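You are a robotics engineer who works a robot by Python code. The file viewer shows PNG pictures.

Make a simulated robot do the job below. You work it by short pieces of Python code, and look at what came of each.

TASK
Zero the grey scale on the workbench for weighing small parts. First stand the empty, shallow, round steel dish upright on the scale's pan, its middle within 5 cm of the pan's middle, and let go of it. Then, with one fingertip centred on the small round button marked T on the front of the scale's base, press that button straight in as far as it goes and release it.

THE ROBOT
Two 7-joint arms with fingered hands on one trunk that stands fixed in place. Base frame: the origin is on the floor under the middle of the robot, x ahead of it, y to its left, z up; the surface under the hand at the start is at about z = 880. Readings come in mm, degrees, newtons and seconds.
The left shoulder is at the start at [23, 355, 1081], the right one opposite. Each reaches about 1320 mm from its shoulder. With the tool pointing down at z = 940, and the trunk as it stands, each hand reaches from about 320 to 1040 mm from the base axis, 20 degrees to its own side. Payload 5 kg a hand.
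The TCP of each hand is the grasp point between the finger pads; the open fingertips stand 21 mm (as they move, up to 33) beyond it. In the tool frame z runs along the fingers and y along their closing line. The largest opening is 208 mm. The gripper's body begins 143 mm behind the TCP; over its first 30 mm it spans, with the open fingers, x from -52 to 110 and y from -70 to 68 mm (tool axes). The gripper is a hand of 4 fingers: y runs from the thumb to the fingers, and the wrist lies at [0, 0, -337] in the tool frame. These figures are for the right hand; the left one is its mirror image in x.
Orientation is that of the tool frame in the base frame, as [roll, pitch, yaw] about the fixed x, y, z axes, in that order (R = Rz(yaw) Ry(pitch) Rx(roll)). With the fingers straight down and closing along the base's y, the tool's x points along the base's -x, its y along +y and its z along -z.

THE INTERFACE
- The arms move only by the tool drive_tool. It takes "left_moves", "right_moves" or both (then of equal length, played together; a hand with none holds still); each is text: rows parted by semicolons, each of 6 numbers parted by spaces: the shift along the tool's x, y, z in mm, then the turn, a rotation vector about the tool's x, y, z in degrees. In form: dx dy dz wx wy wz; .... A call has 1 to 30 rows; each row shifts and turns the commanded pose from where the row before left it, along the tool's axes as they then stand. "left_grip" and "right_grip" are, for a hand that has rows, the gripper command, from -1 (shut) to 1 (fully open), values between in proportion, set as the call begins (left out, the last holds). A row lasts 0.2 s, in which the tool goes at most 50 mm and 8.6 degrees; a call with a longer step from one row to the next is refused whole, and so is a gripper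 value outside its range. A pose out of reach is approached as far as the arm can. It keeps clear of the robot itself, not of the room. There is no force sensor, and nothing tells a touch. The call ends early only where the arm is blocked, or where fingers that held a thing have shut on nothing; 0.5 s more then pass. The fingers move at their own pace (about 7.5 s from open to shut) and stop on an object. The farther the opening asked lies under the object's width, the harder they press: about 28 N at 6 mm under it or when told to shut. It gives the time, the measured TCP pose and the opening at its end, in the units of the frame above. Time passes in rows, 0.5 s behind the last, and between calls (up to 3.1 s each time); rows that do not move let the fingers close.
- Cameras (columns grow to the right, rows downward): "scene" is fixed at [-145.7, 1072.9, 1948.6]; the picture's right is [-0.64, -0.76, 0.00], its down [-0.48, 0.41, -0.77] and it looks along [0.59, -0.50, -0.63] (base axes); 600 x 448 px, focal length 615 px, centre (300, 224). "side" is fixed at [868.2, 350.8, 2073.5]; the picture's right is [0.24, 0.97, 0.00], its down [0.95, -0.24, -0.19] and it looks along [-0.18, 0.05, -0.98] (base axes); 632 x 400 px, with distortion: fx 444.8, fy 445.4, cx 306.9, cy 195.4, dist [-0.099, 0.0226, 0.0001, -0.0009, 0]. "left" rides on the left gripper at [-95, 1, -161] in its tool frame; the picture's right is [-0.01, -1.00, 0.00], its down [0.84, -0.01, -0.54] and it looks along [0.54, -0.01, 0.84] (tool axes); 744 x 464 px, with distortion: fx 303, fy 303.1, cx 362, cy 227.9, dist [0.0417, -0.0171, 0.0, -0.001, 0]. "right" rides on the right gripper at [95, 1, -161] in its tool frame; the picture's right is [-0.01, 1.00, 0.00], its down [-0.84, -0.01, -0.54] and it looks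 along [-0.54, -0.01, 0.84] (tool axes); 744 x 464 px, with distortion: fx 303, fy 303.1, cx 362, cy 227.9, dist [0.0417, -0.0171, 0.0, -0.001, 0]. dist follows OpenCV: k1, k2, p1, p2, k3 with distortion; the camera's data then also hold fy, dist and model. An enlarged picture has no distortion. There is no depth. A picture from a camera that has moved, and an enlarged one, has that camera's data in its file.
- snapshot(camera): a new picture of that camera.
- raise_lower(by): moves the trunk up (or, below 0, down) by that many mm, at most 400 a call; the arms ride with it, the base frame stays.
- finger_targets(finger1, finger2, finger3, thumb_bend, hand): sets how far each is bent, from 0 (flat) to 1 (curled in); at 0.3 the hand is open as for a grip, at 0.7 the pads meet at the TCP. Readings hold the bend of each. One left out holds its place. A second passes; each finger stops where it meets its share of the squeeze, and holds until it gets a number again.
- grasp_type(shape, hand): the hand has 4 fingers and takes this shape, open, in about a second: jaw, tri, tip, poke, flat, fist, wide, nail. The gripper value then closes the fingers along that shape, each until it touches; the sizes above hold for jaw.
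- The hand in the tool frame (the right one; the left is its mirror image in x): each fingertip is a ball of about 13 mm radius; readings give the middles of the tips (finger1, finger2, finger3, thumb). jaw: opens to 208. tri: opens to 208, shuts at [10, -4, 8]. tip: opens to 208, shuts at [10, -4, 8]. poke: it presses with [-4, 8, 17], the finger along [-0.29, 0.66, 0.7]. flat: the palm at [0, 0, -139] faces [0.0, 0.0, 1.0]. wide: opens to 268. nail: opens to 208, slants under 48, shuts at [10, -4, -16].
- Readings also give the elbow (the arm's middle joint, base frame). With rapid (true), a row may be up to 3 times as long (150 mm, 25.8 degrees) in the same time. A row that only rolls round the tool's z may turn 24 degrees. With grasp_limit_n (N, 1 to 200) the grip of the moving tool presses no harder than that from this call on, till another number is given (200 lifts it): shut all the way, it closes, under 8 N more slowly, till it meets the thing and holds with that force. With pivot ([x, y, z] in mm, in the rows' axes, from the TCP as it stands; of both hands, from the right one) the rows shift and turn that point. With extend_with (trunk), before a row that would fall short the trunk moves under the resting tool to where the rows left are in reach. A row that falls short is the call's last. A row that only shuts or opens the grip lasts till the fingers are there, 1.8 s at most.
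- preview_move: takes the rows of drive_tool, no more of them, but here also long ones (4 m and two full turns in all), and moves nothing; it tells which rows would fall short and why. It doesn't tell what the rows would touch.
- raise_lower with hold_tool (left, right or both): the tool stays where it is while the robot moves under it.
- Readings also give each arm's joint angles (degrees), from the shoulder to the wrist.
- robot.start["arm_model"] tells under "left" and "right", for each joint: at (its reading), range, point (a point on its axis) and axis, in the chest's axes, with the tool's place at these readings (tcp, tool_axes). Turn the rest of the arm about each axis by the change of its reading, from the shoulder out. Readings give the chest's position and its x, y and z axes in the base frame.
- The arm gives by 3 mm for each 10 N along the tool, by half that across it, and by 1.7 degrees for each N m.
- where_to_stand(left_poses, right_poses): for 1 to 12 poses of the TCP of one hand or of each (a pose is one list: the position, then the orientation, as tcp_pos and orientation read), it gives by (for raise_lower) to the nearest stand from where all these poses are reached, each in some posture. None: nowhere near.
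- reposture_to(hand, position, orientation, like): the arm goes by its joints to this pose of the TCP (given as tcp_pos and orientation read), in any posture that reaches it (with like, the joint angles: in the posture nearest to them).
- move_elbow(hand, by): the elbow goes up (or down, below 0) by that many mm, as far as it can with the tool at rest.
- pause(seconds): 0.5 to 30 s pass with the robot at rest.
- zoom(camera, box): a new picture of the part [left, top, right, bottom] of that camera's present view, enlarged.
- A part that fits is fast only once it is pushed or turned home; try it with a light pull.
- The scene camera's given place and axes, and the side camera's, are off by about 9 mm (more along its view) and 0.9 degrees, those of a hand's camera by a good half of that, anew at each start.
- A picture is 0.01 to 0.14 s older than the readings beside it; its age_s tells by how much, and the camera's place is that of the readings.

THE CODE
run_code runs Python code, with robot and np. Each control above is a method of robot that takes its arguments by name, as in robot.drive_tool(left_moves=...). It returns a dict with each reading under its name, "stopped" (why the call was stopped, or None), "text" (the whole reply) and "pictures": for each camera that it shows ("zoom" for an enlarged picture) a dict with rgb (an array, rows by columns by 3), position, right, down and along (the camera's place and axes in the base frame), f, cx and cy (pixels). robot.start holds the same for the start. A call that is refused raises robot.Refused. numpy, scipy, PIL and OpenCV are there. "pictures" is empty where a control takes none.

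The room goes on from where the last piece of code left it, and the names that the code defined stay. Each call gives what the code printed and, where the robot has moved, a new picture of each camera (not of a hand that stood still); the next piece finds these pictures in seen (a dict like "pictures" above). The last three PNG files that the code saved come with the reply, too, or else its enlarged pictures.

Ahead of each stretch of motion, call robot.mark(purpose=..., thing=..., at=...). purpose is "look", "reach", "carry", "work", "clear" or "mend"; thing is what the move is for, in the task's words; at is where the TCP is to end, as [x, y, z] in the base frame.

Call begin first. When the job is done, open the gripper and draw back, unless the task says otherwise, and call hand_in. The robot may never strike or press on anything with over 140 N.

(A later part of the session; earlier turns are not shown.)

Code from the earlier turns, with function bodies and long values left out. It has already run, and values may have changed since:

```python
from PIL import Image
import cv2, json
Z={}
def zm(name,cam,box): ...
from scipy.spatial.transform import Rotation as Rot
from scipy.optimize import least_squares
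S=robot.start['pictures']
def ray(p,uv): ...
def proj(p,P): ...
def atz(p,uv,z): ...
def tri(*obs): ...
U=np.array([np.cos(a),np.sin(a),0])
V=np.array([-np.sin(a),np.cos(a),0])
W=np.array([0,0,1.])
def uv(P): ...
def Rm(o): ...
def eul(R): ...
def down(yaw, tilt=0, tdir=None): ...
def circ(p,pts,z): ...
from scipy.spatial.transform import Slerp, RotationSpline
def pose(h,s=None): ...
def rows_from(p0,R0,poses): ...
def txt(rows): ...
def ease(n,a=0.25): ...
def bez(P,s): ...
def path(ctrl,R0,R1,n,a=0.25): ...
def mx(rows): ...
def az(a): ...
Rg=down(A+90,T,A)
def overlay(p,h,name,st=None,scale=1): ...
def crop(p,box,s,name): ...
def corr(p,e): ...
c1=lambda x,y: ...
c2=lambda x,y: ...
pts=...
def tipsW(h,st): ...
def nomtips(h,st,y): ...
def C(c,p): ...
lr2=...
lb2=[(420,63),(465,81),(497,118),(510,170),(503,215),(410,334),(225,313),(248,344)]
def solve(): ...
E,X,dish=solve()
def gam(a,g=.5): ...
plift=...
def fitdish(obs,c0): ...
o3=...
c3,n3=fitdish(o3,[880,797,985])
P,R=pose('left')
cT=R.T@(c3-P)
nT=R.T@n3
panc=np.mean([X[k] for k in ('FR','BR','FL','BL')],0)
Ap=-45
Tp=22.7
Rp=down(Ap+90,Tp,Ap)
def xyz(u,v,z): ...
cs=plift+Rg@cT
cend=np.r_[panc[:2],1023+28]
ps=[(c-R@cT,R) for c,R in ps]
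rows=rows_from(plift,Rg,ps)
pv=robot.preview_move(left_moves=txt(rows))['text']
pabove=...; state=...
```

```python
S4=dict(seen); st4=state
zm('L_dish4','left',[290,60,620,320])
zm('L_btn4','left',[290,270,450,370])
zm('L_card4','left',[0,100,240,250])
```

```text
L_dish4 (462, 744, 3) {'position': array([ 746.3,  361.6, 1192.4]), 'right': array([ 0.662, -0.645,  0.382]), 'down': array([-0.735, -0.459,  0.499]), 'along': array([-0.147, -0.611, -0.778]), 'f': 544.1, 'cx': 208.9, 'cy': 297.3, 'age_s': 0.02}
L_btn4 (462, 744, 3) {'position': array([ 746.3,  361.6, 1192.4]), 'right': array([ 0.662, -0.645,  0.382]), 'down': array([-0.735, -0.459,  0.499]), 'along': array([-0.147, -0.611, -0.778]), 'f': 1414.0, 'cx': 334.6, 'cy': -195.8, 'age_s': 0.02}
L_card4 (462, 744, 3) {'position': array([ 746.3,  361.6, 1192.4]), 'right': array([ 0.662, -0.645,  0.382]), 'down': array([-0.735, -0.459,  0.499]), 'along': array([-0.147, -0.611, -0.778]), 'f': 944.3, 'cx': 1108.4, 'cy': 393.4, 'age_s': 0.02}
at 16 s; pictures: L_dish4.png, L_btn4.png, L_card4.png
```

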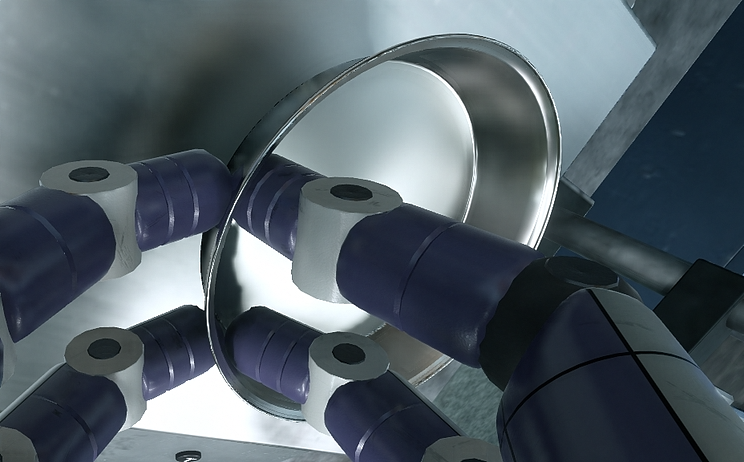

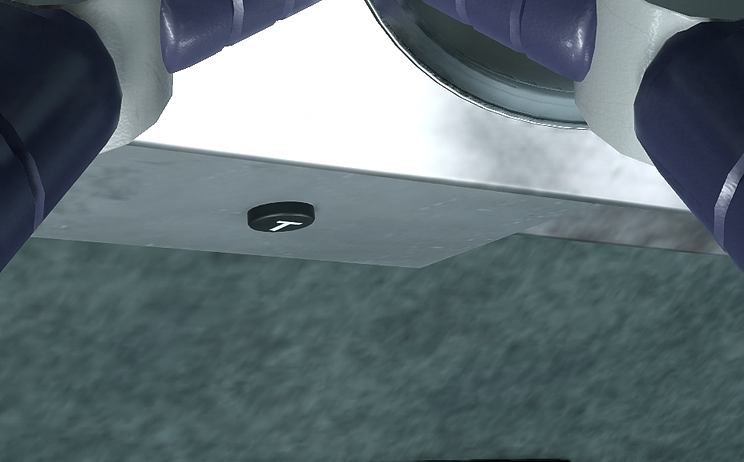

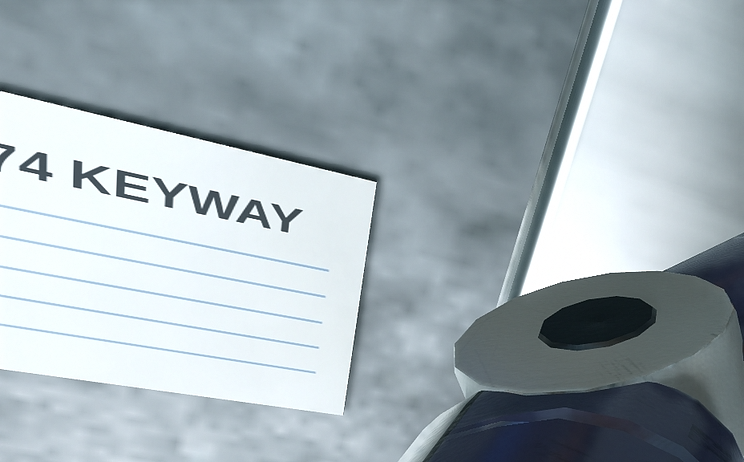

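```python
pts['btn'].append(('left',Z['L_btn4'],(281.5,222.5)))
pts['BR'].append(('left',Z['L_dish4'],(657,48)))
pts['card3'].append(('left',Z['L_card4'],(343,415)))
pts['card4']=[('left',Z['L_card4'],(377,182)),('side',Z['side_card'],(282,309))]
E,X,dish=solve()
c4,n4=fitdish([('left',Z['L_dish4'],[(450,33),(400,44),(500,44),(538,75),(558,120),(561,165),(537,245),(205,300),(213,355),(245,401),(290,420),(440,369)],[(400,60),(443,81),(467,120),(475,165),(464,220),(378,329)])],[773,203,1050])
```

```text
rms 0.5001396931569561 1.7236426123999613
{'scene': array([-2.245,  0.113, -0.431, -0.233,  0.136,  0.54 ]), 'side': array([ 1.88 , -1.493,  5.935, -0.264,  0.02 , -0.092]), 'left': array([-3.498, -3.62 ,  6.345, -0.223, -0.089, -0.488]), 'right': array([-0.787,  2.446, -0.273,  0.438,  0.106,  0.061])}
ball,dish [  12.966  912.713  808.055  920.809   74.617  892.173   62.845  877.782 1243.706   16.358] [0.203 0.688 0.449 0.977 0.27  1.13  0.31  1.528 2.673 0.208]
btn [599.039  89.795 943.975] [0.817 0.709 1.133]
spot [567.455 188.788 939.487] [0.86  0.747 1.33 ]
FR [675.346  11.272 981.984] [1.007 0.985 1.16 ]
BR [958.074  93.056 982.039] [0.976 1.003 1.106]
FL [587.833 311.768 982.059] [0.938 0.891 1.15 ]
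BL [871.023 394.57  981.966] [0.896 0.961 1.155]
card1 [500.124 452.419 881.455] [1.073 0.833 1.544]
card2 [571.641 478.413 881.443] [0.974 0.899 1.559]
card3 [544.629 332.588 881.395] [1.108 0.689 1.527]
cloth1 [449.42  503.848 882.271] [1.239 1.055 1.991]
k1 [909.178 527.255 891.139] [0.862 0.975 1.516]
k2 [934.    454.688 895.462] [0.876 1.003 1.52 ]
k3 [1038.33   490.556  895.578] [0.979 1.039 1.533]
card4 [614.193 358.864 876.762] [2.185 0.64  5.839]
rim centre [ 770.343  204.316 1051.081] n [ 0.01  -0.013  1.   ] tilt 0.947316801034637 rms 0.3677485458315084
at 16 s; pictures: none, as the robot has not moved
```

```python
P,R=pose('left'); cT=R.T@(c4-P)
Rp2=down(Ap+90,Tp+0.9,Ap)
ccmd=pabove+Rp@cT
pplace=ccmd+np.array([2,-1,-28.])-Rp2@cT
rows=rows_from(pabove,Rp,path([pabove,pplace],Rp,Rp2,6,0.45)); print(mx(rows))
robot.mark(purpose='carry',thing='steel dish',at=[float(x) for x in pplace])
state=robot.drive_tool(left_moves=txt(rows)); print(pplace); print(state['text'])
zm('disp','scene',[220,50,320,125]); zm('L_dish5','left',[290,60,620,320]);
```

```text
(np.float64(8.088826731957584), np.float64(0.25000000000000405))
[ 729.583  249.112 1014.375]
time: 17.7
left_tcp_pos: [729.4, 250.0, 1017.3]
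left_orientation: [-156.3, -0.1, -135.0]
left_gripper_width: 4.3
left_shape: jaw
left_bend: [0.71, 0.71, 0.7, 0.69]
left_fingertips: [[-29.1, 10.5, 7.3], [28.6, 11.3, 6.9], [28.4, -14.6, 6.7], [-29.6, -12.6, 7.2]]
left_joint angles: [-38.2, 138.9, 49.9, 104.9, -56.1, 57.0, 2.7]
left_elbow: [293.6, 666.7, 1380.0]
right_tcp_pos: [675.5, -0.7, 1177.2]
right_orientation: [179.9, -0.1, -154.2]
right_gripper_width: 207.8
right_shape: jaw
right_bend: [0.3, 0.3, 0.3, 0.3]
right_fingertips: [[29.0, 116.0, 8.5], [-29.4, 116.0, 9.4], [-29.3, -116.1, 8.7], [28.8, -117.2, 7.8]]
right_joint angles: [115.6, 6.4, -75.0, 66.6, -72.4, 115.0, 131.7]
right_elbow: [481.6, -376.5, 1305.7]
left joints allow a turn about the tool's z of: [180.0, -180.0]
trunk travel left (down, up): [-459.0, 162.0]
chest position: [2.3, -0.3, 1083.1]
chest axes: [[0.9999, 0.0, -0.0103], [0.0, 1.0, 0.0], [0.0103, 0.0, 0.9999]]
disp (448, 600, 3) {'position': array([-145.7, 1072.9, 1948.6]), 'right': array([-0.645, -0.764,  0.   ]), 'down': array([-0.484,  0.408, -0.774]), 'along': array([ 0.592, -0.499, -0.633]), 'f': 3672.5, 'cx': 479.2, 'cy': 1039.4, 'age_s': 0.098}
L_dish5 (462, 744, 3) {'position': array([ 748.3,  362.7, 1163. ]), 'right': array([ 0.66 , -0.635,  0.4  ]), 'down': array([-0.738, -0.451,  0.502]), 'along': array([-0.138, -0.627, -0.767]), 'f': 544.1, 'cx': 208.9, 'cy': 297.3, 'age_s': 0.022}
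at 18 s; pictures: scene, left, side, disp.png, L_dish5.png
```

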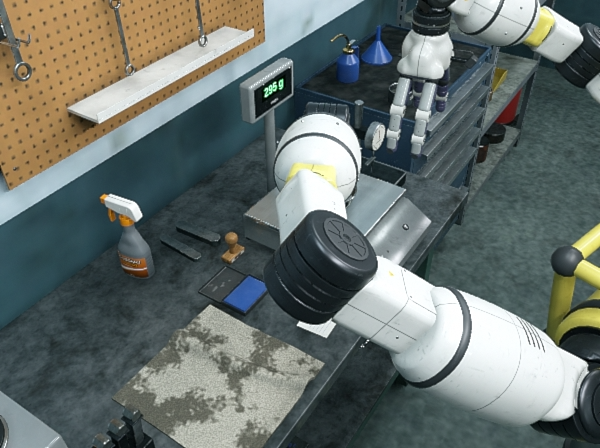

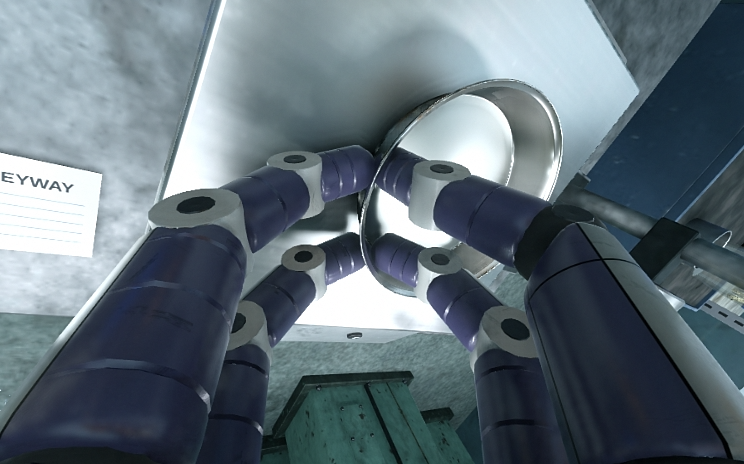

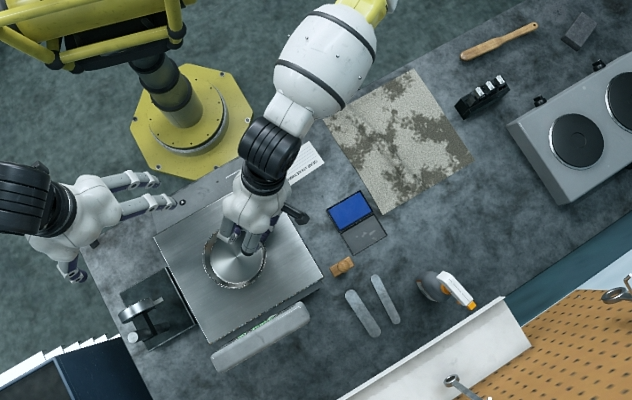

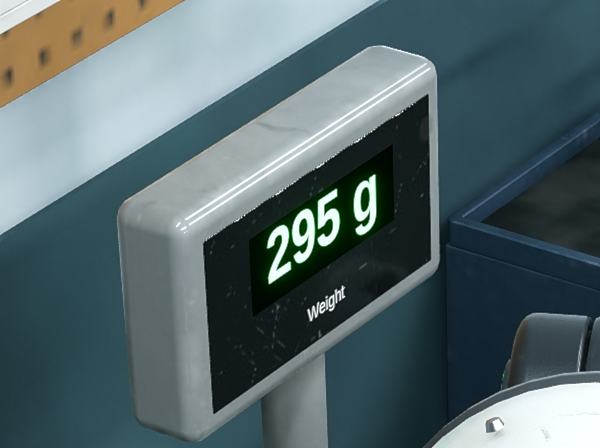

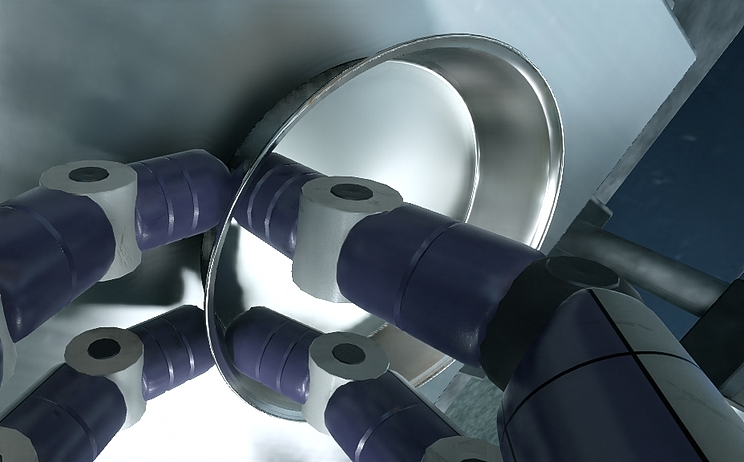

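```python
pback=np.array([640,500,1150.])
Rback=down(-15+90,15,-15)
ps=path([pplace,pplace+130*(np.array([0,0,1.])*np.cos(.32)-az(Ap)*np.sin(.32)),pback],Rp2,Rp2,13,0.3)
sl=Slerp([0,1],Rot.from_matrix([Rp2,Rback])); ee=np.r_[np.zeros(3),ease(10,0.35)]
ps=[(p,sl(min(e,1)).as_matrix()) for (p,_),e in zip(ps,ee)]
rows=rows_from(pplace,Rp2,ps); print(mx(rows)); print(rows[:5])
print(robot.preview_move(left_moves=txt(rows))['text'])
# clearance of the fingertips from the rim on the way out
P,R=pose('left'); cd=P+R@cT
for p,Rr in ps[:4]:
    out=[]
    for t in ([-29,27,8],[29,27,8],[29,-27,8],[-29,-27,8]):
        q=p+Rr@np.array(t); out.append((round(np.linalg.norm(q[:2]-cd[:2]),1),round(q[2]-cd[2],1)))
    print(np.array(out).ravel())
```

```text
(np.float64(35.07989221316687), np.float64(4.744952176900551))
[[ -0.034  -0.357  -4.484  -0.     -0.     -0.   ]
 [ -0.526  -0.381 -13.474   0.      0.      0.   ]
 [ -2.329   1.758 -22.278   0.      0.      0.   ]
 [ -6.225   7.432 -29.894  -0.183  -0.216  -0.616]
 [-10.624  14.141 -30.231  -0.548  -0.647  -1.848]]
every row is in reach
left fingertips at the last pose, as now bent (base frame): [[639.0, 530.0, 1142.0], [624.0, 475.0, 1142.0], [647.0, 468.0, 1148.0], [661.0, 525.0, 1148.0]]
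[ 92.6 -24.6  91.7 -24.6  46.9  -2.9  48.7  -2.9]
[ 97.6 -12.1  96.4 -12.1  50.8   9.6  53.    9.6]
[108.3   7.6 106.    7.6  59.   29.3  63.1  29.3]
[128.4  32.1 123.   32.2  74.2  53.6  82.9  53.6]
at 18 s; pictures: scene, side
```

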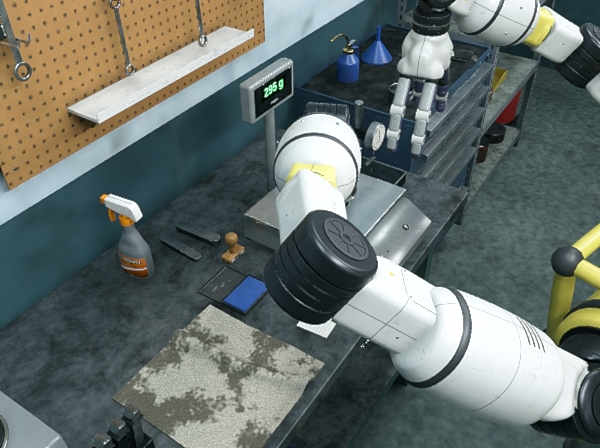

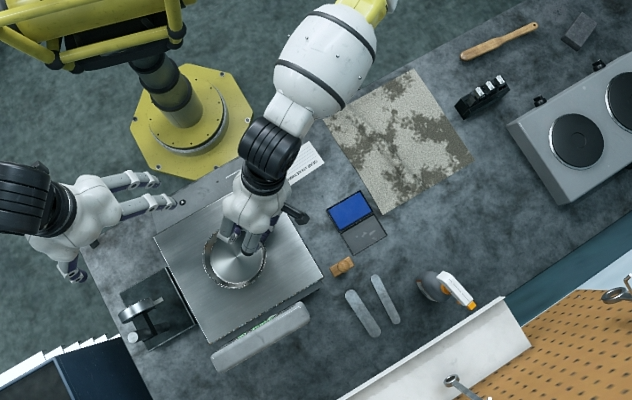

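```python
robot.mark(purpose='clear',thing='steel dish',at=[float(x) for x in pback])
state=robot.drive_tool(left_moves='0 0 0 0 0 0',left_grip=-0.8)
print({k:state[k] for k in ('time','stopped','left_tcp_pos','left_gripper_width','left_fingertips')})
if state['left_gripper_width']>16:
    state=robot.drive_tool(left_moves=txt(rows),left_grip=0.0); print(state['text'])
zm('disp','scene',[220,50,320,125]); zm('scene_pan2','scene',[235,140,445,300]); zm('side_pan2','side',[130,140,350,380]);
```

```text
{'time': 18.9, 'stopped': None, 'left_tcp_pos': [728.3, 250.4, 1016.1], 'left_gripper_width': 20.0, 'left_fingertips': [[-28.3, 23.0, 8.0], [28.6, 23.1, 8.8], [29.3, -23.7, 8.8], [-30.2, -23.9, 9.5]]}
time: 21.7
left_tcp_pos: [638.3, 499.4, 1151.7]
left_orientation: [-164.9, -0.3, -105.1]
left_gripper_width: 103.1
left_shape: jaw
left_bend: [0.5, 0.5, 0.5, 0.51]
left_fingertips: [[-28.3, 65.0, 8.7], [29.0, 64.8, 8.5], [29.0, -64.6, 9.6], [-29.9, -64.5, 8.9]]
left_joint angles: [-17.4, 126.9, 40.7, 100.6, -56.2, 84.1, 17.4]
left_elbow: [147.8, 745.4, 1383.0]
right_tcp_pos: [675.5, -1.2, 1177.2]
right_orientation: [179.9, -0.1, -154.2]
right_gripper_width: 207.8
right_shape: jaw
right_bend: [0.3, 0.3, 0.3, 0.3]
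right_fingertips: [[29.0, 116.0, 8.5], [-29.4, 116.0, 9.4], [-29.3, -116.1, 8.7], [28.8, -117.2, 7.8]]
right_joint angles: [115.6, 6.3, -75.0, 66.5, -72.3, 115.1, 131.7]
right_elbow: [481.6, -376.5, 1305.7]
left joints allow a turn about the tool's z of: [190.0, -170.0]
trunk travel left (down, up): [-459.0, 162.0]
chest position: [2.6, 0.8, 1080.9]
chest axes: [[0.9999, -0.0001, -0.0105], [0.0001, 1.0, 0.0001], [0.0105, -0.0001, 0.9999]]
disp (448, 600, 3) {'position': array([-145.7, 1072.9, 1948.6]), 'right': array([-0.645, -0.764,  0.   ]), 'down': array([-0.484,  0.408, -0.774]), 'along': array([ 0.592, -0.499, -0.633]), 'f': 3672.5, 'cx': 479.2, 'cy': 1039.4, 'age_s': 0.087}
scene_pan2 (448, 600, 3) {'position': array([-145.7, 1072.9, 1948.6]), 'right': array([-0.645, -0.764,  0.   ]), 'down': array([-0.484,  0.408, -0.774]), 'along': array([ 0.592, -0.499, -0.633]), 'f': 1721.5, 'cx': 188.0, 'cy': 235.2, 'age_s': 0.087}
side_pan2 (396, 632, 3) {'position': array([ 868.2,  350.8, 2073.5]), 'right': array([0.245, 0.97 , 0.   ]), 'down': array([ 0.952, -0.24 , -0.191]), 'along': array([-0.185,  0.047, -0.982]), 'f': 714.2, 'cx': 427.1, 'cy': 90.2, 'age_s': 0.071}
at 22 s; pictures: scene, left, side, disp.png, scene_pan2.png, side_pan2.png
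```

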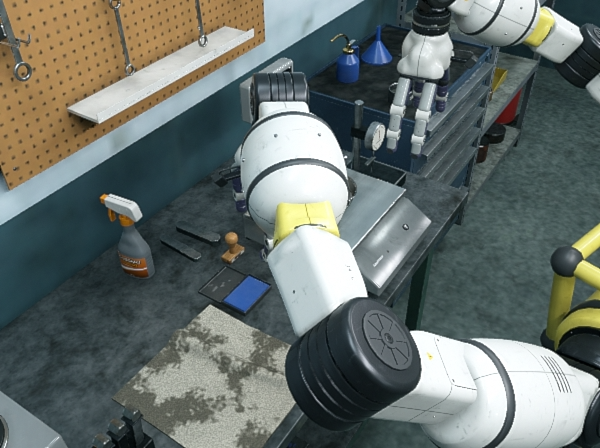

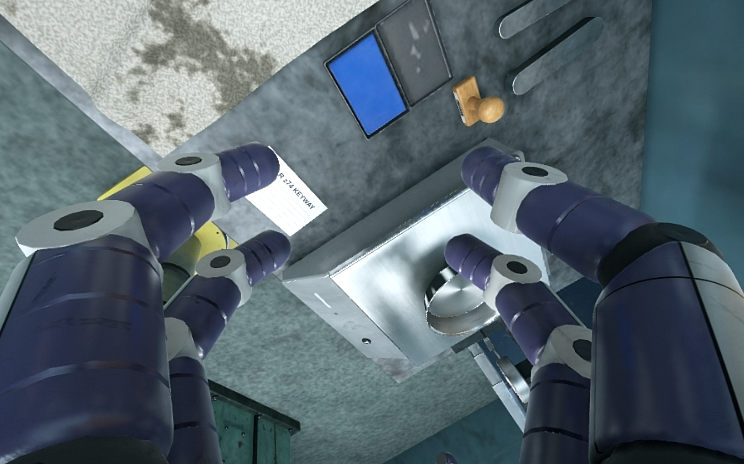

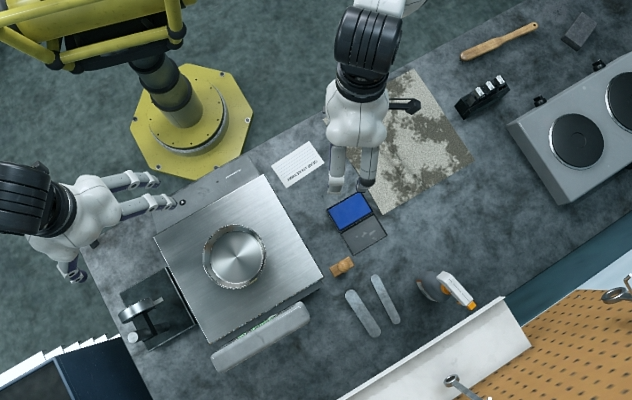

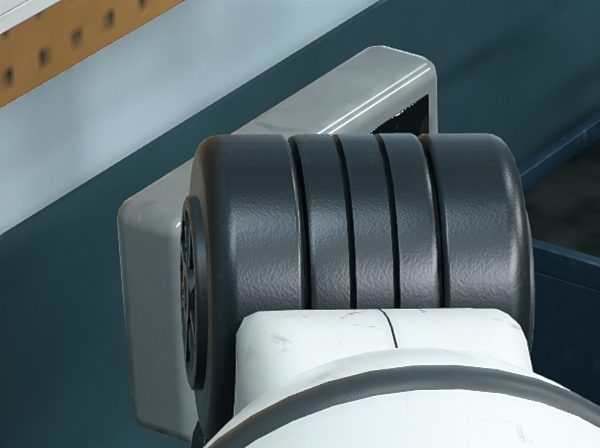

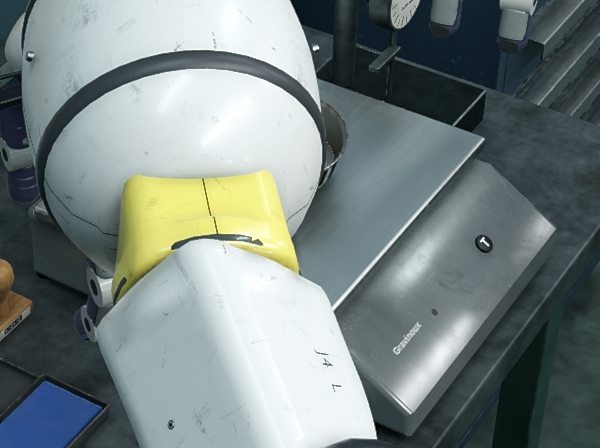

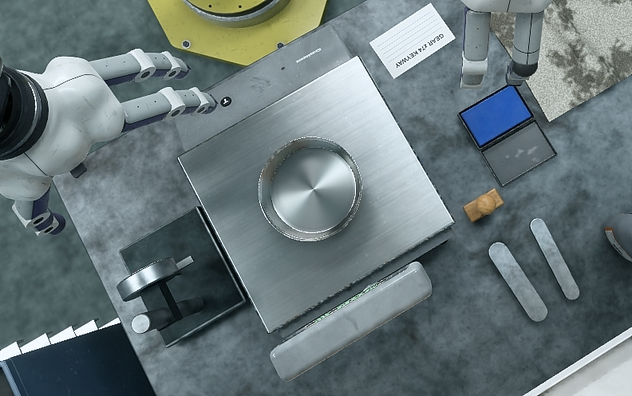

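```python
print('dish',atz(C('side',Z['side_pan2']),(313.5,190),996),panc)
zm('L_panel','left',[265,250,445,395])
robot.mark(purpose='reach',thing='button marked T',at=[float(x) for x in X['btn']])
state=robot.grasp_type(shape='poke',hand='right'); print(state['text'])
```

```text
dish [774.995 202.58  996.   ] [773.165 202.835 982.72 ]
L_panel (462, 744, 3) {'position': array([ 620.5,  601. , 1305.1]), 'right': array([ 0.935, -0.236,  0.264]), 'down': array([-0.345, -0.777,  0.527]), 'along': array([ 0.081, -0.584, -0.808]), 'f': 977.0, 'cx': 393.9, 'cy': -71.1, 'age_s': 0.045}
time: 23.3
left_tcp_pos: [638.4, 499.6, 1151.6]
left_orientation: [-165.0, 0.0, -105.0]
left_gripper_width: 103.1
left_shape: jaw
left_bend: [0.5, 0.5, 0.5, 0.51]
left_fingertips: [[-28.3, 65.0, 8.7], [29.0, 64.8, 8.5], [29.0, -64.6, 9.6], [-29.9, -64.5, 8.9]]
left_joint angles: [-17.5, 127.2, 40.7, 100.6, -56.3, 84.2, 17.5]
left_elbow: [152.6, 745.1, 1381.3]
right_tcp_pos: [675.5, -0.9, 1177.5]
right_orientation: [179.9, -0.1, -154.2]
right_gripper_width: 0.0
right_shape: poke
right_bend: [0.79, 0.8, 0.8, 0.3]
right_fingertips: [[29.1, 18.9, -46.9], [-28.6, 15.0, -49.0], [-28.9, -15.6, -48.6], [1.8, 0.2, 6.0]]
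right_joint angles: [115.6, 6.3, -75.0, 66.6, -72.3, 115.1, 131.7]
right_elbow: [481.6, -376.5, 1305.7]
trunk travel left (down, up): [-459.0, 162.0]
chest position: [2.5, 0.9, 1080.9]
chest axes: [[0.9999, 0.0, -0.0105], [0.0, 1.0, 0.0], [0.0105, 0.0, 0.9999]]
at 23 s; pictures: scene, right, side, L_panel.png
```

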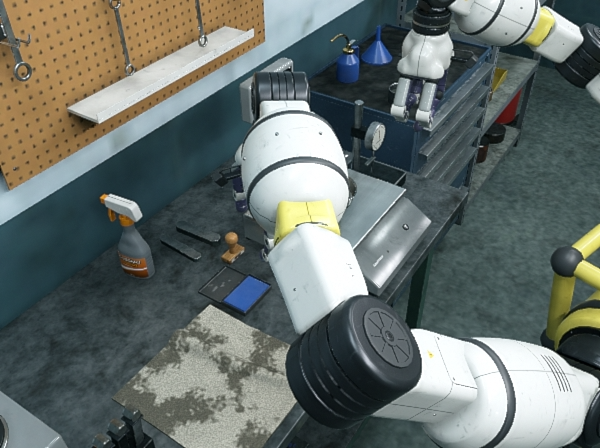

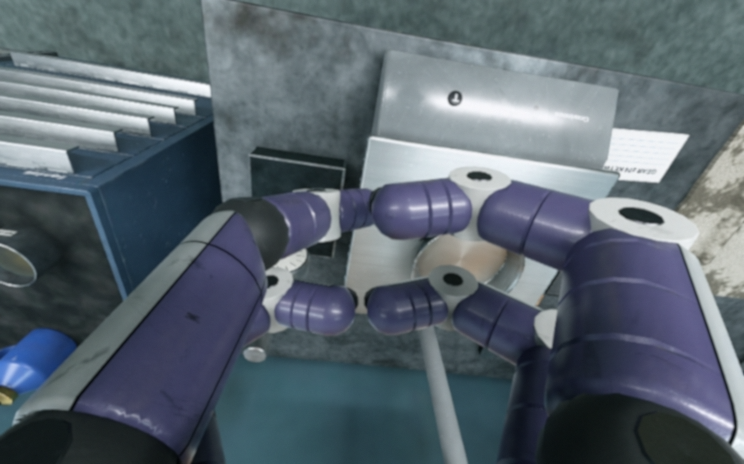

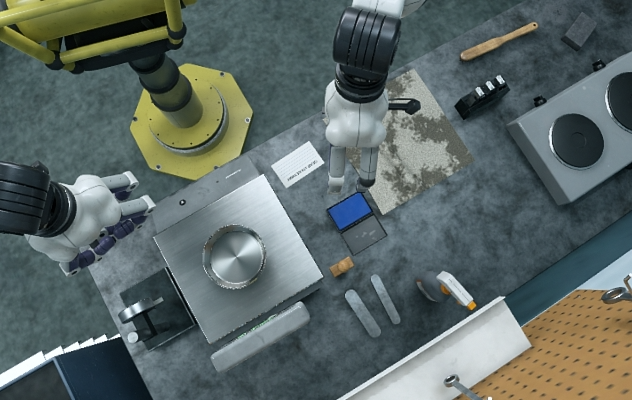

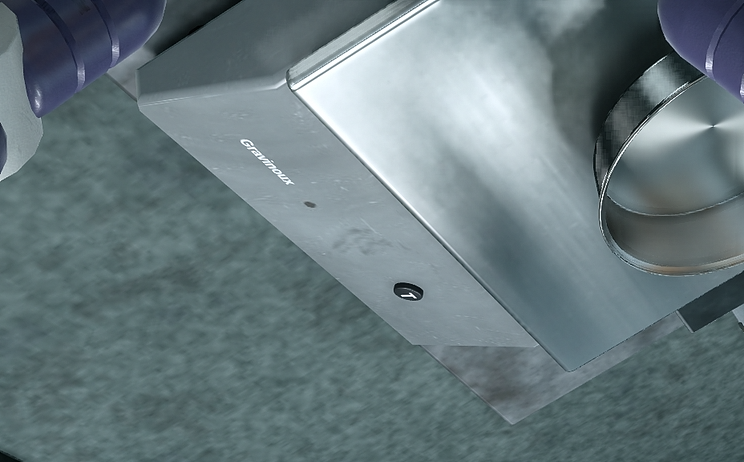

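```python
pts['btn'].append(('left',Z['L_panel'],(407.5,294.5)))
pts['spot'].append(('left',Z['L_panel'],(310,205)))
pts['FR'].append(('left',Z['L_panel'],(569,372)))
pts['FL'].append(('left',Z['L_panel'],(294,91)))
pts['G']=[('left',Z['L_panel'],(246,143)),('right',Z['R_tipsR'],(362,92)),('side',Z['side_btn'],(535,63)),('scene',Z['scene_pan'],(398,350))]
E,X,dish=solve()
def T3(*obs): return tri(*[(C(c,p),q) for c,p,q in obs])
a=np.arctan2(*(X['BR']+X['BL']-X['FR']-X['FL'])[1::-1]); print(np.degrees(a)); U=az(np.degrees(a)); V=az(np.degrees(a)+90)
lr_=T3(('left',Z['L_panel'],(413,345)),('left',Z['L_btn4'],(421,268)),('scene',Z['scene_pan'],(556,229)),('right',Z['R_scale'],(235,29)))
ll_=T3(('left',Z['L_panel'],(138,103)),('scene',Z['scene_pan'],(412,413)),('right',Z['R_scale'],(577,89)))
ur_=T3(('left',Z['L_panel'],(523,347)),('scene',Z['scene_pan'],(490,164)))
for q in (lr_,ll_,ur_): print(uv(q[0]),q[1])
for k in ('btn','spot','G','FR','FL'): print(k,uv(X[k]))
v0=uv(lr_[0])[1]
def atv(p,q,v):
    o,d=ray(p,q); return uv(o+d*(v-o@V)/(d@V))
for c,p,qs in (('scene',Z['scene_pan'],[(556,229),(490,164)]),('left',Z['L_btn4'],[(421,268),(519,233)]),('left',Z['L_panel'],[(413,345),(515,347)])):
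    a_,b_=[atv(C(c,p),q,v0) for q in qs]; print(c,a_,b_,np.degrees(np.arctan2(b_[2]-a_[2],b_[0]-a_[0])))
zm('R_poke','right',[260,140,460,264]); zm('scene_poke','scene',[360,50,480,140]); zm('side_poke','side',[40,160,180,290]);
```

```text
rms 0.5199068852679485 1.8157052479085678
{'scene': array([-3.629, -0.281, -0.156, -0.235,  0.17 ,  0.478]), 'side': array([ 1.314, -2.111,  6.28 , -0.31 ,  0.048, -0.117]), 'left': array([-3.482, -2.855,  6.633,  0.014, -0.083, -0.46 ]), 'right': array([-0.783,  1.981, -0.134,  0.307,  0.105,  0.046])}
ball,dish [  13.     912.844  808.217  920.583   74.611  891.917   62.865  877.944 1241.774   16.177] [0.202 0.68  0.442 0.968 0.269 1.118 0.311 1.592 2.374 0.171]
btn [599.574  89.891 944.038] [0.756 0.689 1.182]
spot [568.06  188.781 939.79 ] [0.756 0.715 1.156]
FR [675.839  11.365 982.646] [0.913 0.977 1.121]
BR [958.208  93.49  982.593] [0.93  0.969 1.088]
FL [588.417 311.509 982.742] [0.763 0.869 1.12 ]
BL [871.213 394.709 982.559] [0.896 1.    1.142]
card1 [500.804 452.241 881.792] [0.961 0.813 1.504]
card2 [572.264 478.247 881.821] [0.875 0.878 1.516]
card3 [545.399 332.592 881.757] [1.001 0.658 1.489]
cloth1 [450.073 503.678 882.369] [1.14  1.012 1.947]
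k1 [909.454 527.498 889.773] [0.816 0.96  1.327]
k2 [934.347 454.891 893.771] [0.812 0.991 1.21 ]
k3 [1038.779  490.826  893.886] [0.9   1.026 1.224]
card4 [614.541 358.93  876.56 ] [2.165 0.593 5.892]
G [553.162 251.902 943.412] [0.749 0.717 1.126]
16.305631621609194
[ 564.313 -169.879  916.292] [1.0, 2.1, 0.8, 2.0]
[565.896 124.408 918.724] [1.3, 0.9, 1.0]
[ 635.916 -162.082  966.05 ] [2.4, 2.4]
btn [600.696 -82.062 944.038]
spot [598.213  21.699 939.79 ]
G [601.637  86.463 943.412]
FR [ 651.846 -178.842  982.646]
FL [652.209 133.775 982.742]
scene [ 565.117 -169.879  916.094] [ 639.044 -169.879  962.82 ] 32.295508153950344
left [ 561.713 -169.879  914.315] [ 601.62  -169.879  938.757] 31.486527887369714
left [ 563.757 -169.879  917.121] [ 628.418 -169.879  955.968] 30.99625532713105
R_poke (462, 744, 3) {'position': array([ 586.8,  -40.7, 1339.2]), 'right': array([-0.422,  0.907, -0.   ]), 'down': array([0.763, 0.355, 0.54 ]), 'along': array([ 0.489,  0.228, -0.842]), 'f': 1132.0, 'cx': 379.0, 'cy': 326.9, 'age_s': 0.048}
scene_poke (448, 600, 3) {'position': array([-145.7, 1072.9, 1948.6]), 'right': array([-0.645, -0.764,  0.   ]), 'down': array([-0.484,  0.408, -0.774]), 'along': array([ 0.592, -0.499, -0.633]), 'f': 3060.4, 'cx': -297.3, 'cy': 866.1, 'age_s': 0.09}
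side_poke (396, 632, 3) {'position': array([ 868.2,  350.8, 2073.5]), 'right': array([0.245, 0.97 , 0.   ]), 'down': array([ 0.952, -0.24 , -0.191]), 'along': array([-0.185,  0.047, -0.982]), 'f': 1306.1, 'cx': 910.5, 'cy': 107.5, 'age_s': 0.073}
at 23 s; pictures: R_poke.png, scene_poke.png, side_poke.png
```

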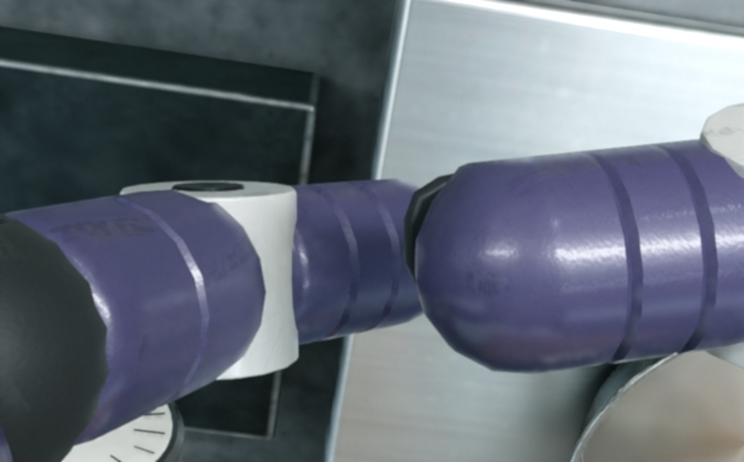

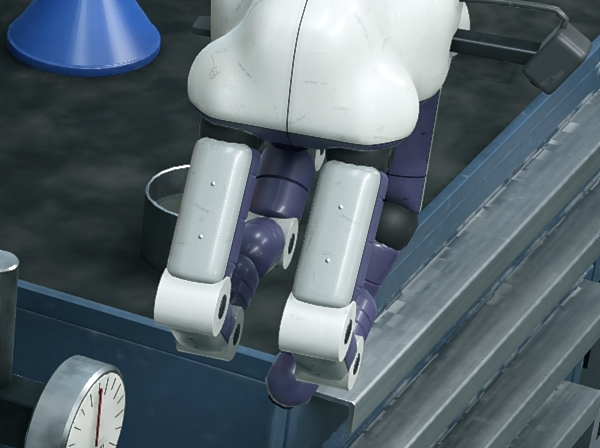

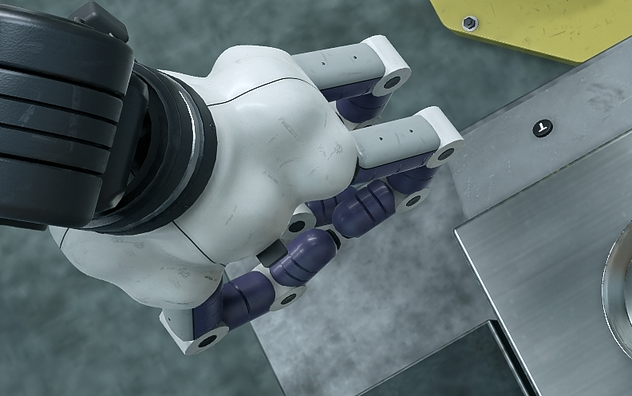

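```python
def sidedisp(name):
    p=robot.zoom(camera='side',box=[210,290,316,356])['pictures']['zoom']
    M=cv2.getRotationMatrix2D((316,198),-30.5,1); im=cv2.warpAffine(p['rgb'],M,(632,396),flags=cv2.INTER_CUBIC)
    g=im[...,1].astype(int)-im[...,2]; yy=int(np.argmax((g>25).sum(1)))
    im=cv2.resize(im[yy-18:yy+18,190:450],None,fx=2.5,fy=10,interpolation=cv2.INTER_CUBIC)[::-1,::-1]
    Image.fromarray(im).save(name+'.png')
sidedisp('sd0')
sl_=np.radians(32.3); n=-np.sin(sl_)*U+np.cos(sl_)*W; B=X['btn'].copy(); tipT=np.array([0.3,-0.4,7.5])
f=np.array([-0.29,0.66,0]); f/=np.linalg.norm(f)
def pressR(roll,lean=22):
    dT=np.sin(np.radians(lean))*f+np.cos(np.radians(lean))*W
    Rz=down(np.degrees(a),32.3)
    ax=np.cross(dT,W); Rl=Rot.from_rotvec(ax/np.linalg.norm(ax)*np.radians(lean)).as_matrix()
    return Rot.from_rotvec(n*np.radians(roll)).as_matrix()@Rz@Rl
p0,R0=pose('right')
for roll in (0,20,35,50,70,90):
    R1=pressR(roll); p1=B+n*(13+30)-R1@tipT
    ps=path([p0,p1+110*n,p1],R0,R1,14,0.3)+[(p1-38*n,R1)]
    rows=rows_from(p0,R0,ps)
    print(roll,'turn',np.degrees(Rot.from_matrix(R0.T@R1).magnitude()),'wrist',p1-337*R1[:,2],'cam',p1+R1@[95,1,-161],mx(rows),robot.preview_move(right_moves=txt(rows))['text'])
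```

```text
0 turn 33.88876893384328 wrist [ 422.873  161.685 1278.112] cam [ 417.665  100.903 1087.638] (np.float64(37.99999999999994), np.float64(3.4546803282073273)) every row is in reach
right fingertips at the last pose, as now bent (base frame): [[545.0, 114.0, 978.0], [596.0, 124.0, 1005.0], [599.0, 95.0, 1014.0], [595.0, 91.0, 948.0]]
20 turn 37.541188501014005 wrist [ 384.428  161.593 1254.77 ] cam [ 411.495   70.911 1078.571] (np.float64(37.99999999999995), np.float64(3.8270143617538577)) every row is in reach
right fingertips at the last pose, as now bent (base frame): [[538.0, 102.0, 972.0], [582.0, 131.0, 998.0], [592.0, 106.0, 1012.0], [595.0, 90.0, 948.0]]
35 turn 45.98508883843602 wrist [ 357.677  151.477 1236.743] cam [ 413.109   47.181 1075.338] (np.float64(37.99999999999994), np.float64(4.687800318481348)) every row is in reach
right fingertips at the last pose, as now bent (base frame): [[535.0, 92.0, 969.0], [570.0, 133.0, 991.0], [586.0, 113.0, 1009.0], [595.0, 90.0, 948.0]]
50 turn 57.065102422270265 wrist [ 334.751  133.46  1219.635] cam [ 419.985   24.183 1075.429] (np.float64(37.99999999999994), np.float64(5.817316266347945)) every row is in reach
right fingertips at the last pose, as now bent (base frame): [[536.0, 81.0, 967.0], [560.0, 131.0, 984.0], [578.0, 117.0, 1005.0], [595.0, 89.0, 948.0]]
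70 turn 73.87127889863494 wrist [ 312.781   99.337 1200.248] cam [ 436.482   -2.654 1080.674] (np.float64(37.99999999999996), np.float64(7.5305672663657015)) every row is in reach
right fingertips at the last pose, as now bent (base frame): [[539.0, 66.0, 967.0], [547.0, 123.0, 975.0], [566.0, 120.0, 999.0], [595.0, 88.0, 948.0]]
90 turn 91.81967151412553 wrist [ 302.995   57.521 1186.889] cam [ 459.472  -22.182 1091.157] (np.float64(37.99999999999996), np.float64(9.360257775711842)) every row is in reach
right fingertips at the last pose, as now bent (base frame): [[547.0, 54.0, 969.0], [538.0, 111.0, 967.0], [556.0, 117.0, 992.0], [596.0, 88.0, 948.0]]
at 23 s; pictures: scene, side, sd0.png
```

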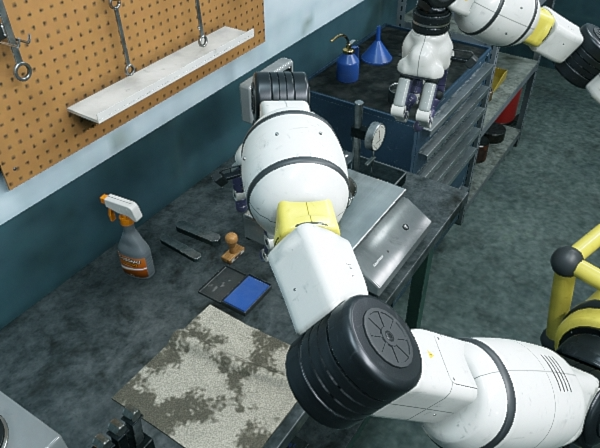

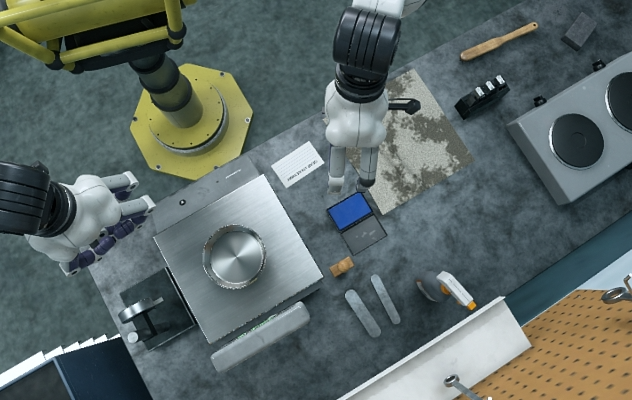

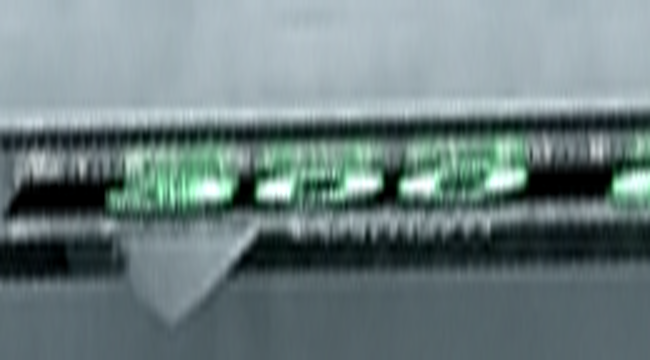

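```python
R1=pressR(50); p1=B+n*(13+25)-R1@tipT
p0,R0=pose('right')
rows=rows_from(p0,R0,path([p0,p1+80*n,p1],R0,R1,14,0.35)); print(mx(rows))
robot.mark(purpose='reach',thing='button marked T',at=[float(x) for x in p1])
state=robot.drive_tool(right_moves=txt(rows)); print(p1,eul(R1)); print(state['text'])
e_up=np.cross(n,V)*-1
def tipoff(st):
    P,R=pose('right',st); out=[]
    for t in (tipT,np.array(st['right_fingertips'][3])):
        q=P+R@t-B; out.append([q@e_up,q@V,q@n-13])
    return np.array(out)
print(e_up,tipoff(state))
def zat(name,c,P,w,h,pic):
    q=proj(C(c,pic),P)[0]; return zm(name,c,[int(q[0]-w/2),int(q[1]-h/2),int(q[0]+w/2),int(q[1]+h/2)])
zat('L_p','left',B+20*n,124,78,seen['left'] if 'left' in seen else robot.snapshot(camera='left')['pictures']['left'])
zat('side_p','side',B+20*n,106,66,S['side'])
zm('R_p','right',[290,130,490,254]);
```

```text
(np.float64(27.69292086583726), np.float64(6.269484346841358))
[574.689  85.71  981.164] [-135.483   12.887 -114.327]
time: 26.6
left_tcp_pos: [638.1, 499.7, 1151.8]
left_orientation: [-165.0, 0.0, -105.0]
left_gripper_width: 103.1
left_shape: jaw
left_bend: [0.5, 0.5, 0.5, 0.51]
left_fingertips: [[-28.3, 65.0, 8.7], [29.0, 64.8, 8.5], [29.0, -64.6, 9.6], [-29.9, -64.5, 8.9]]
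left_joint angles: [-17.4, 127.2, 40.7, 100.6, -56.3, 84.2, 17.5]
left_elbow: [149.5, 747.9, 1383.3]
right_tcp_pos: [574.8, 87.0, 982.5]
right_orientation: [-135.3, 13.0, -114.2]
right_gripper_width: 0.0
right_shape: poke
right_bend: [0.8, 0.8, 0.8, 0.3]
right_fingertips: [[28.8, 18.0, -52.9], [-29.4, 18.1, -53.1], [-29.2, -18.1, -53.2], [0.5, -0.5, 8.7]]
right_joint angles: [129.6, -2.9, -101.2, 114.0, -96.7, 90.2, 144.0]
right_elbow: [420.4, -293.4, 1396.0]
right joints allow a turn about the tool's z of: [30.0, -310.0]
trunk travel left (down, up): [-459.0, 162.0]
chest position: [2.5, 0.9, 1080.7]
chest axes: [[0.9999, 0.0, -0.0104], [0.0, 1.0, 0.0], [0.0104, 0.0, 0.9999]]
[0.811 0.237 0.534] [[ 1.139  1.211 25.882]
 [ 1.286  0.603 24.834]]
L_p (462, 744, 3) {'position': array([ 622.3,  601.2, 1305.2]), 'right': array([ 0.936, -0.237,  0.261]), 'down': array([-0.344, -0.781,  0.521]), 'along': array([ 0.08 , -0.578, -0.812]), 'f': 1826.4, 'cx': 359.7, 'cy': -528.2, 'age_s': 0.018}
side_p (396, 632, 3) {'position': array([ 868.2,  350.8, 2073.5]), 'right': array([0.245, 0.97 , 0.   ]), 'down': array([ 0.952, -0.24 , -0.191]), 'along': array([-0.185,  0.047, -0.982]), 'f': 2584.6, 'cx': 1073.8, 'cy': 188.5, 'age_s': 0.111}
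R_p (462, 744, 3) {'position': array([ 421.1,   26.4, 1071.8]), 'right': array([-0.577,  0.448, -0.683]), 'down': array([-0.037,  0.821,  0.57 ]), 'along': array([ 0.816,  0.354, -0.457]), 'f': 1132.8, 'cx': 268.2, 'cy': 364.3, 'age_s': 0.019}
at 27 s; pictures: scene, right, side, L_p.png, side_p.png, R_p.png
```

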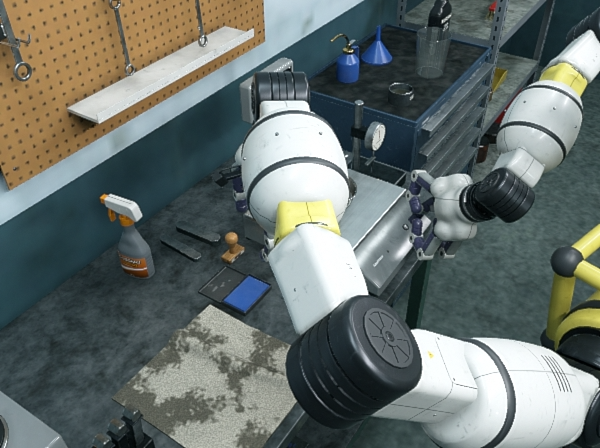

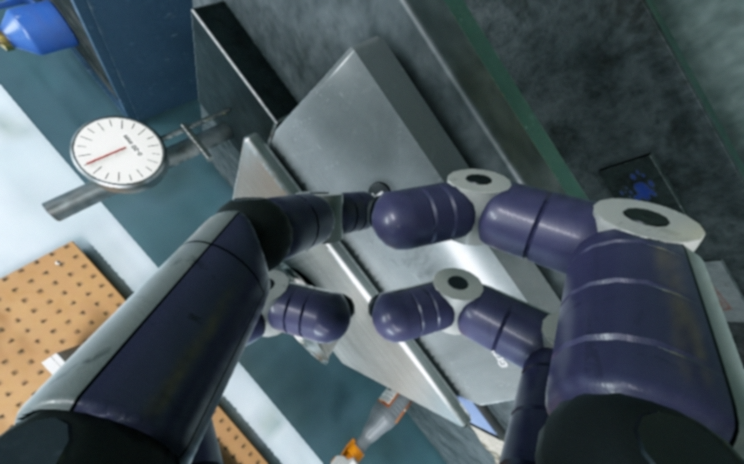

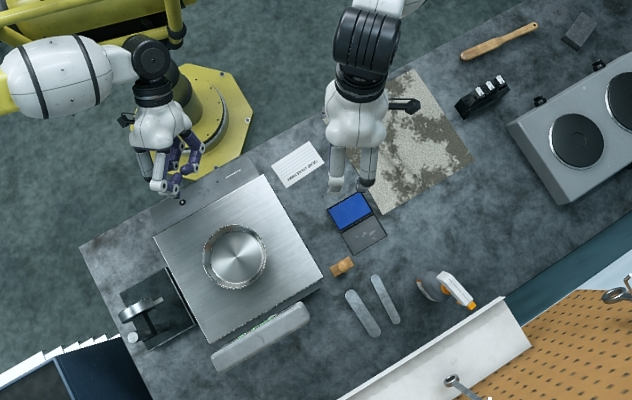

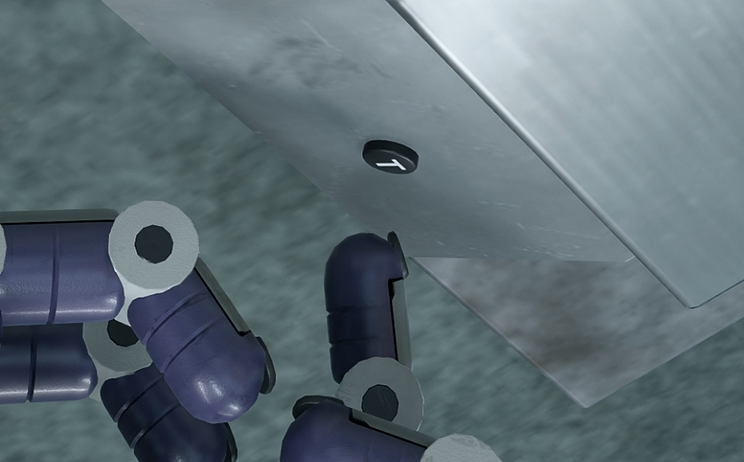

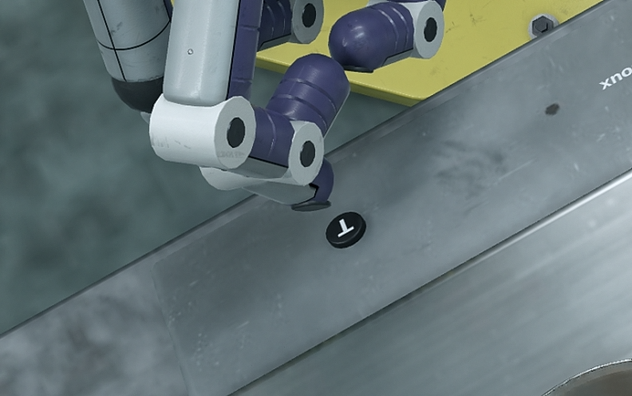

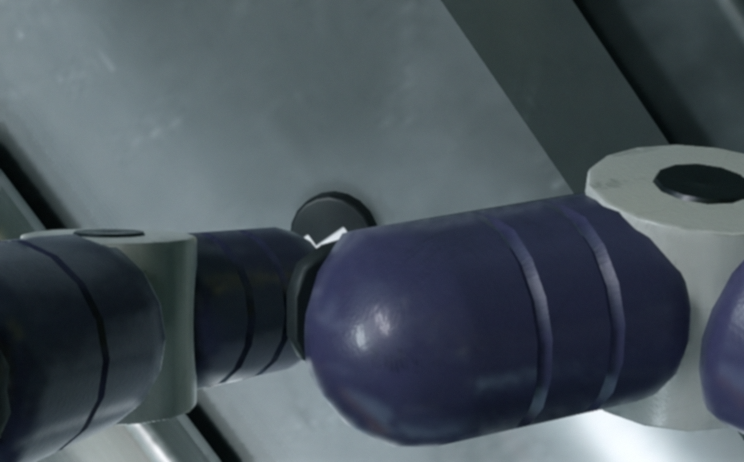

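```python
st6=state
P,R=pose('right'); tipT=np.array([0.3,-0.5,8.2]); ball=P+R@tipT
def ov(c,name):
    p=C(c,Z[name]); im=p['rgb'].copy()
    d=ball-p['position']; d/=np.linalg.norm(d); e1=np.cross(d,W);e1/=np.linalg.norm(e1);e2=np.cross(d,e1)
    th=np.linspace(0,2*np.pi,40)
    for PP,col in (([ball+13*(np.cos(q)*e1+np.sin(q)*e2) for q in th],(255,255,0)),([B+8.7*(np.cos(q)*e_up+np.sin(q)*V) for q in th],(255,0,0)),([B,B+38*n],(0,255,0)),([ball,ball+R@(1*f+17*W)],(0,255,255))):
        cv2.polylines(im,[(proj(p,np.array(PP))*16).astype(np.int32)],False,col,1,cv2.LINE_AA,4)
    Image.fromarray(im).save('ov_'+name+'.png')
ov('left','L_p');ov('side','side_p');ov('right','R_p')
b2=T3(('left',Z['L_p'],(389.5,161)),('side',Z['side_p'],(345,228)),('right',Z['R_p'],(331,236)),('right',Z['right_btn'],(363,235))); print(b2,b2[0]-B)
nl=T3(('left',Z['L_p'],(392,232)),('side',Z['side_p'],(329,205))); print(nl,R.T@(nl[0]-ball))
```

```text
(array([600.325,  90.879, 943.95 ]), [2.0, 1.5, 1.7, 1.2]) [ 0.751  0.989 -0.088]
(array([594.181,  90.123, 965.547]), [1.3, 1.3]) [-7.003  2.171 16.802]
at 27 s; pictures: ov_L_p.png, ov_side_p.png, ov_R_p.png
```

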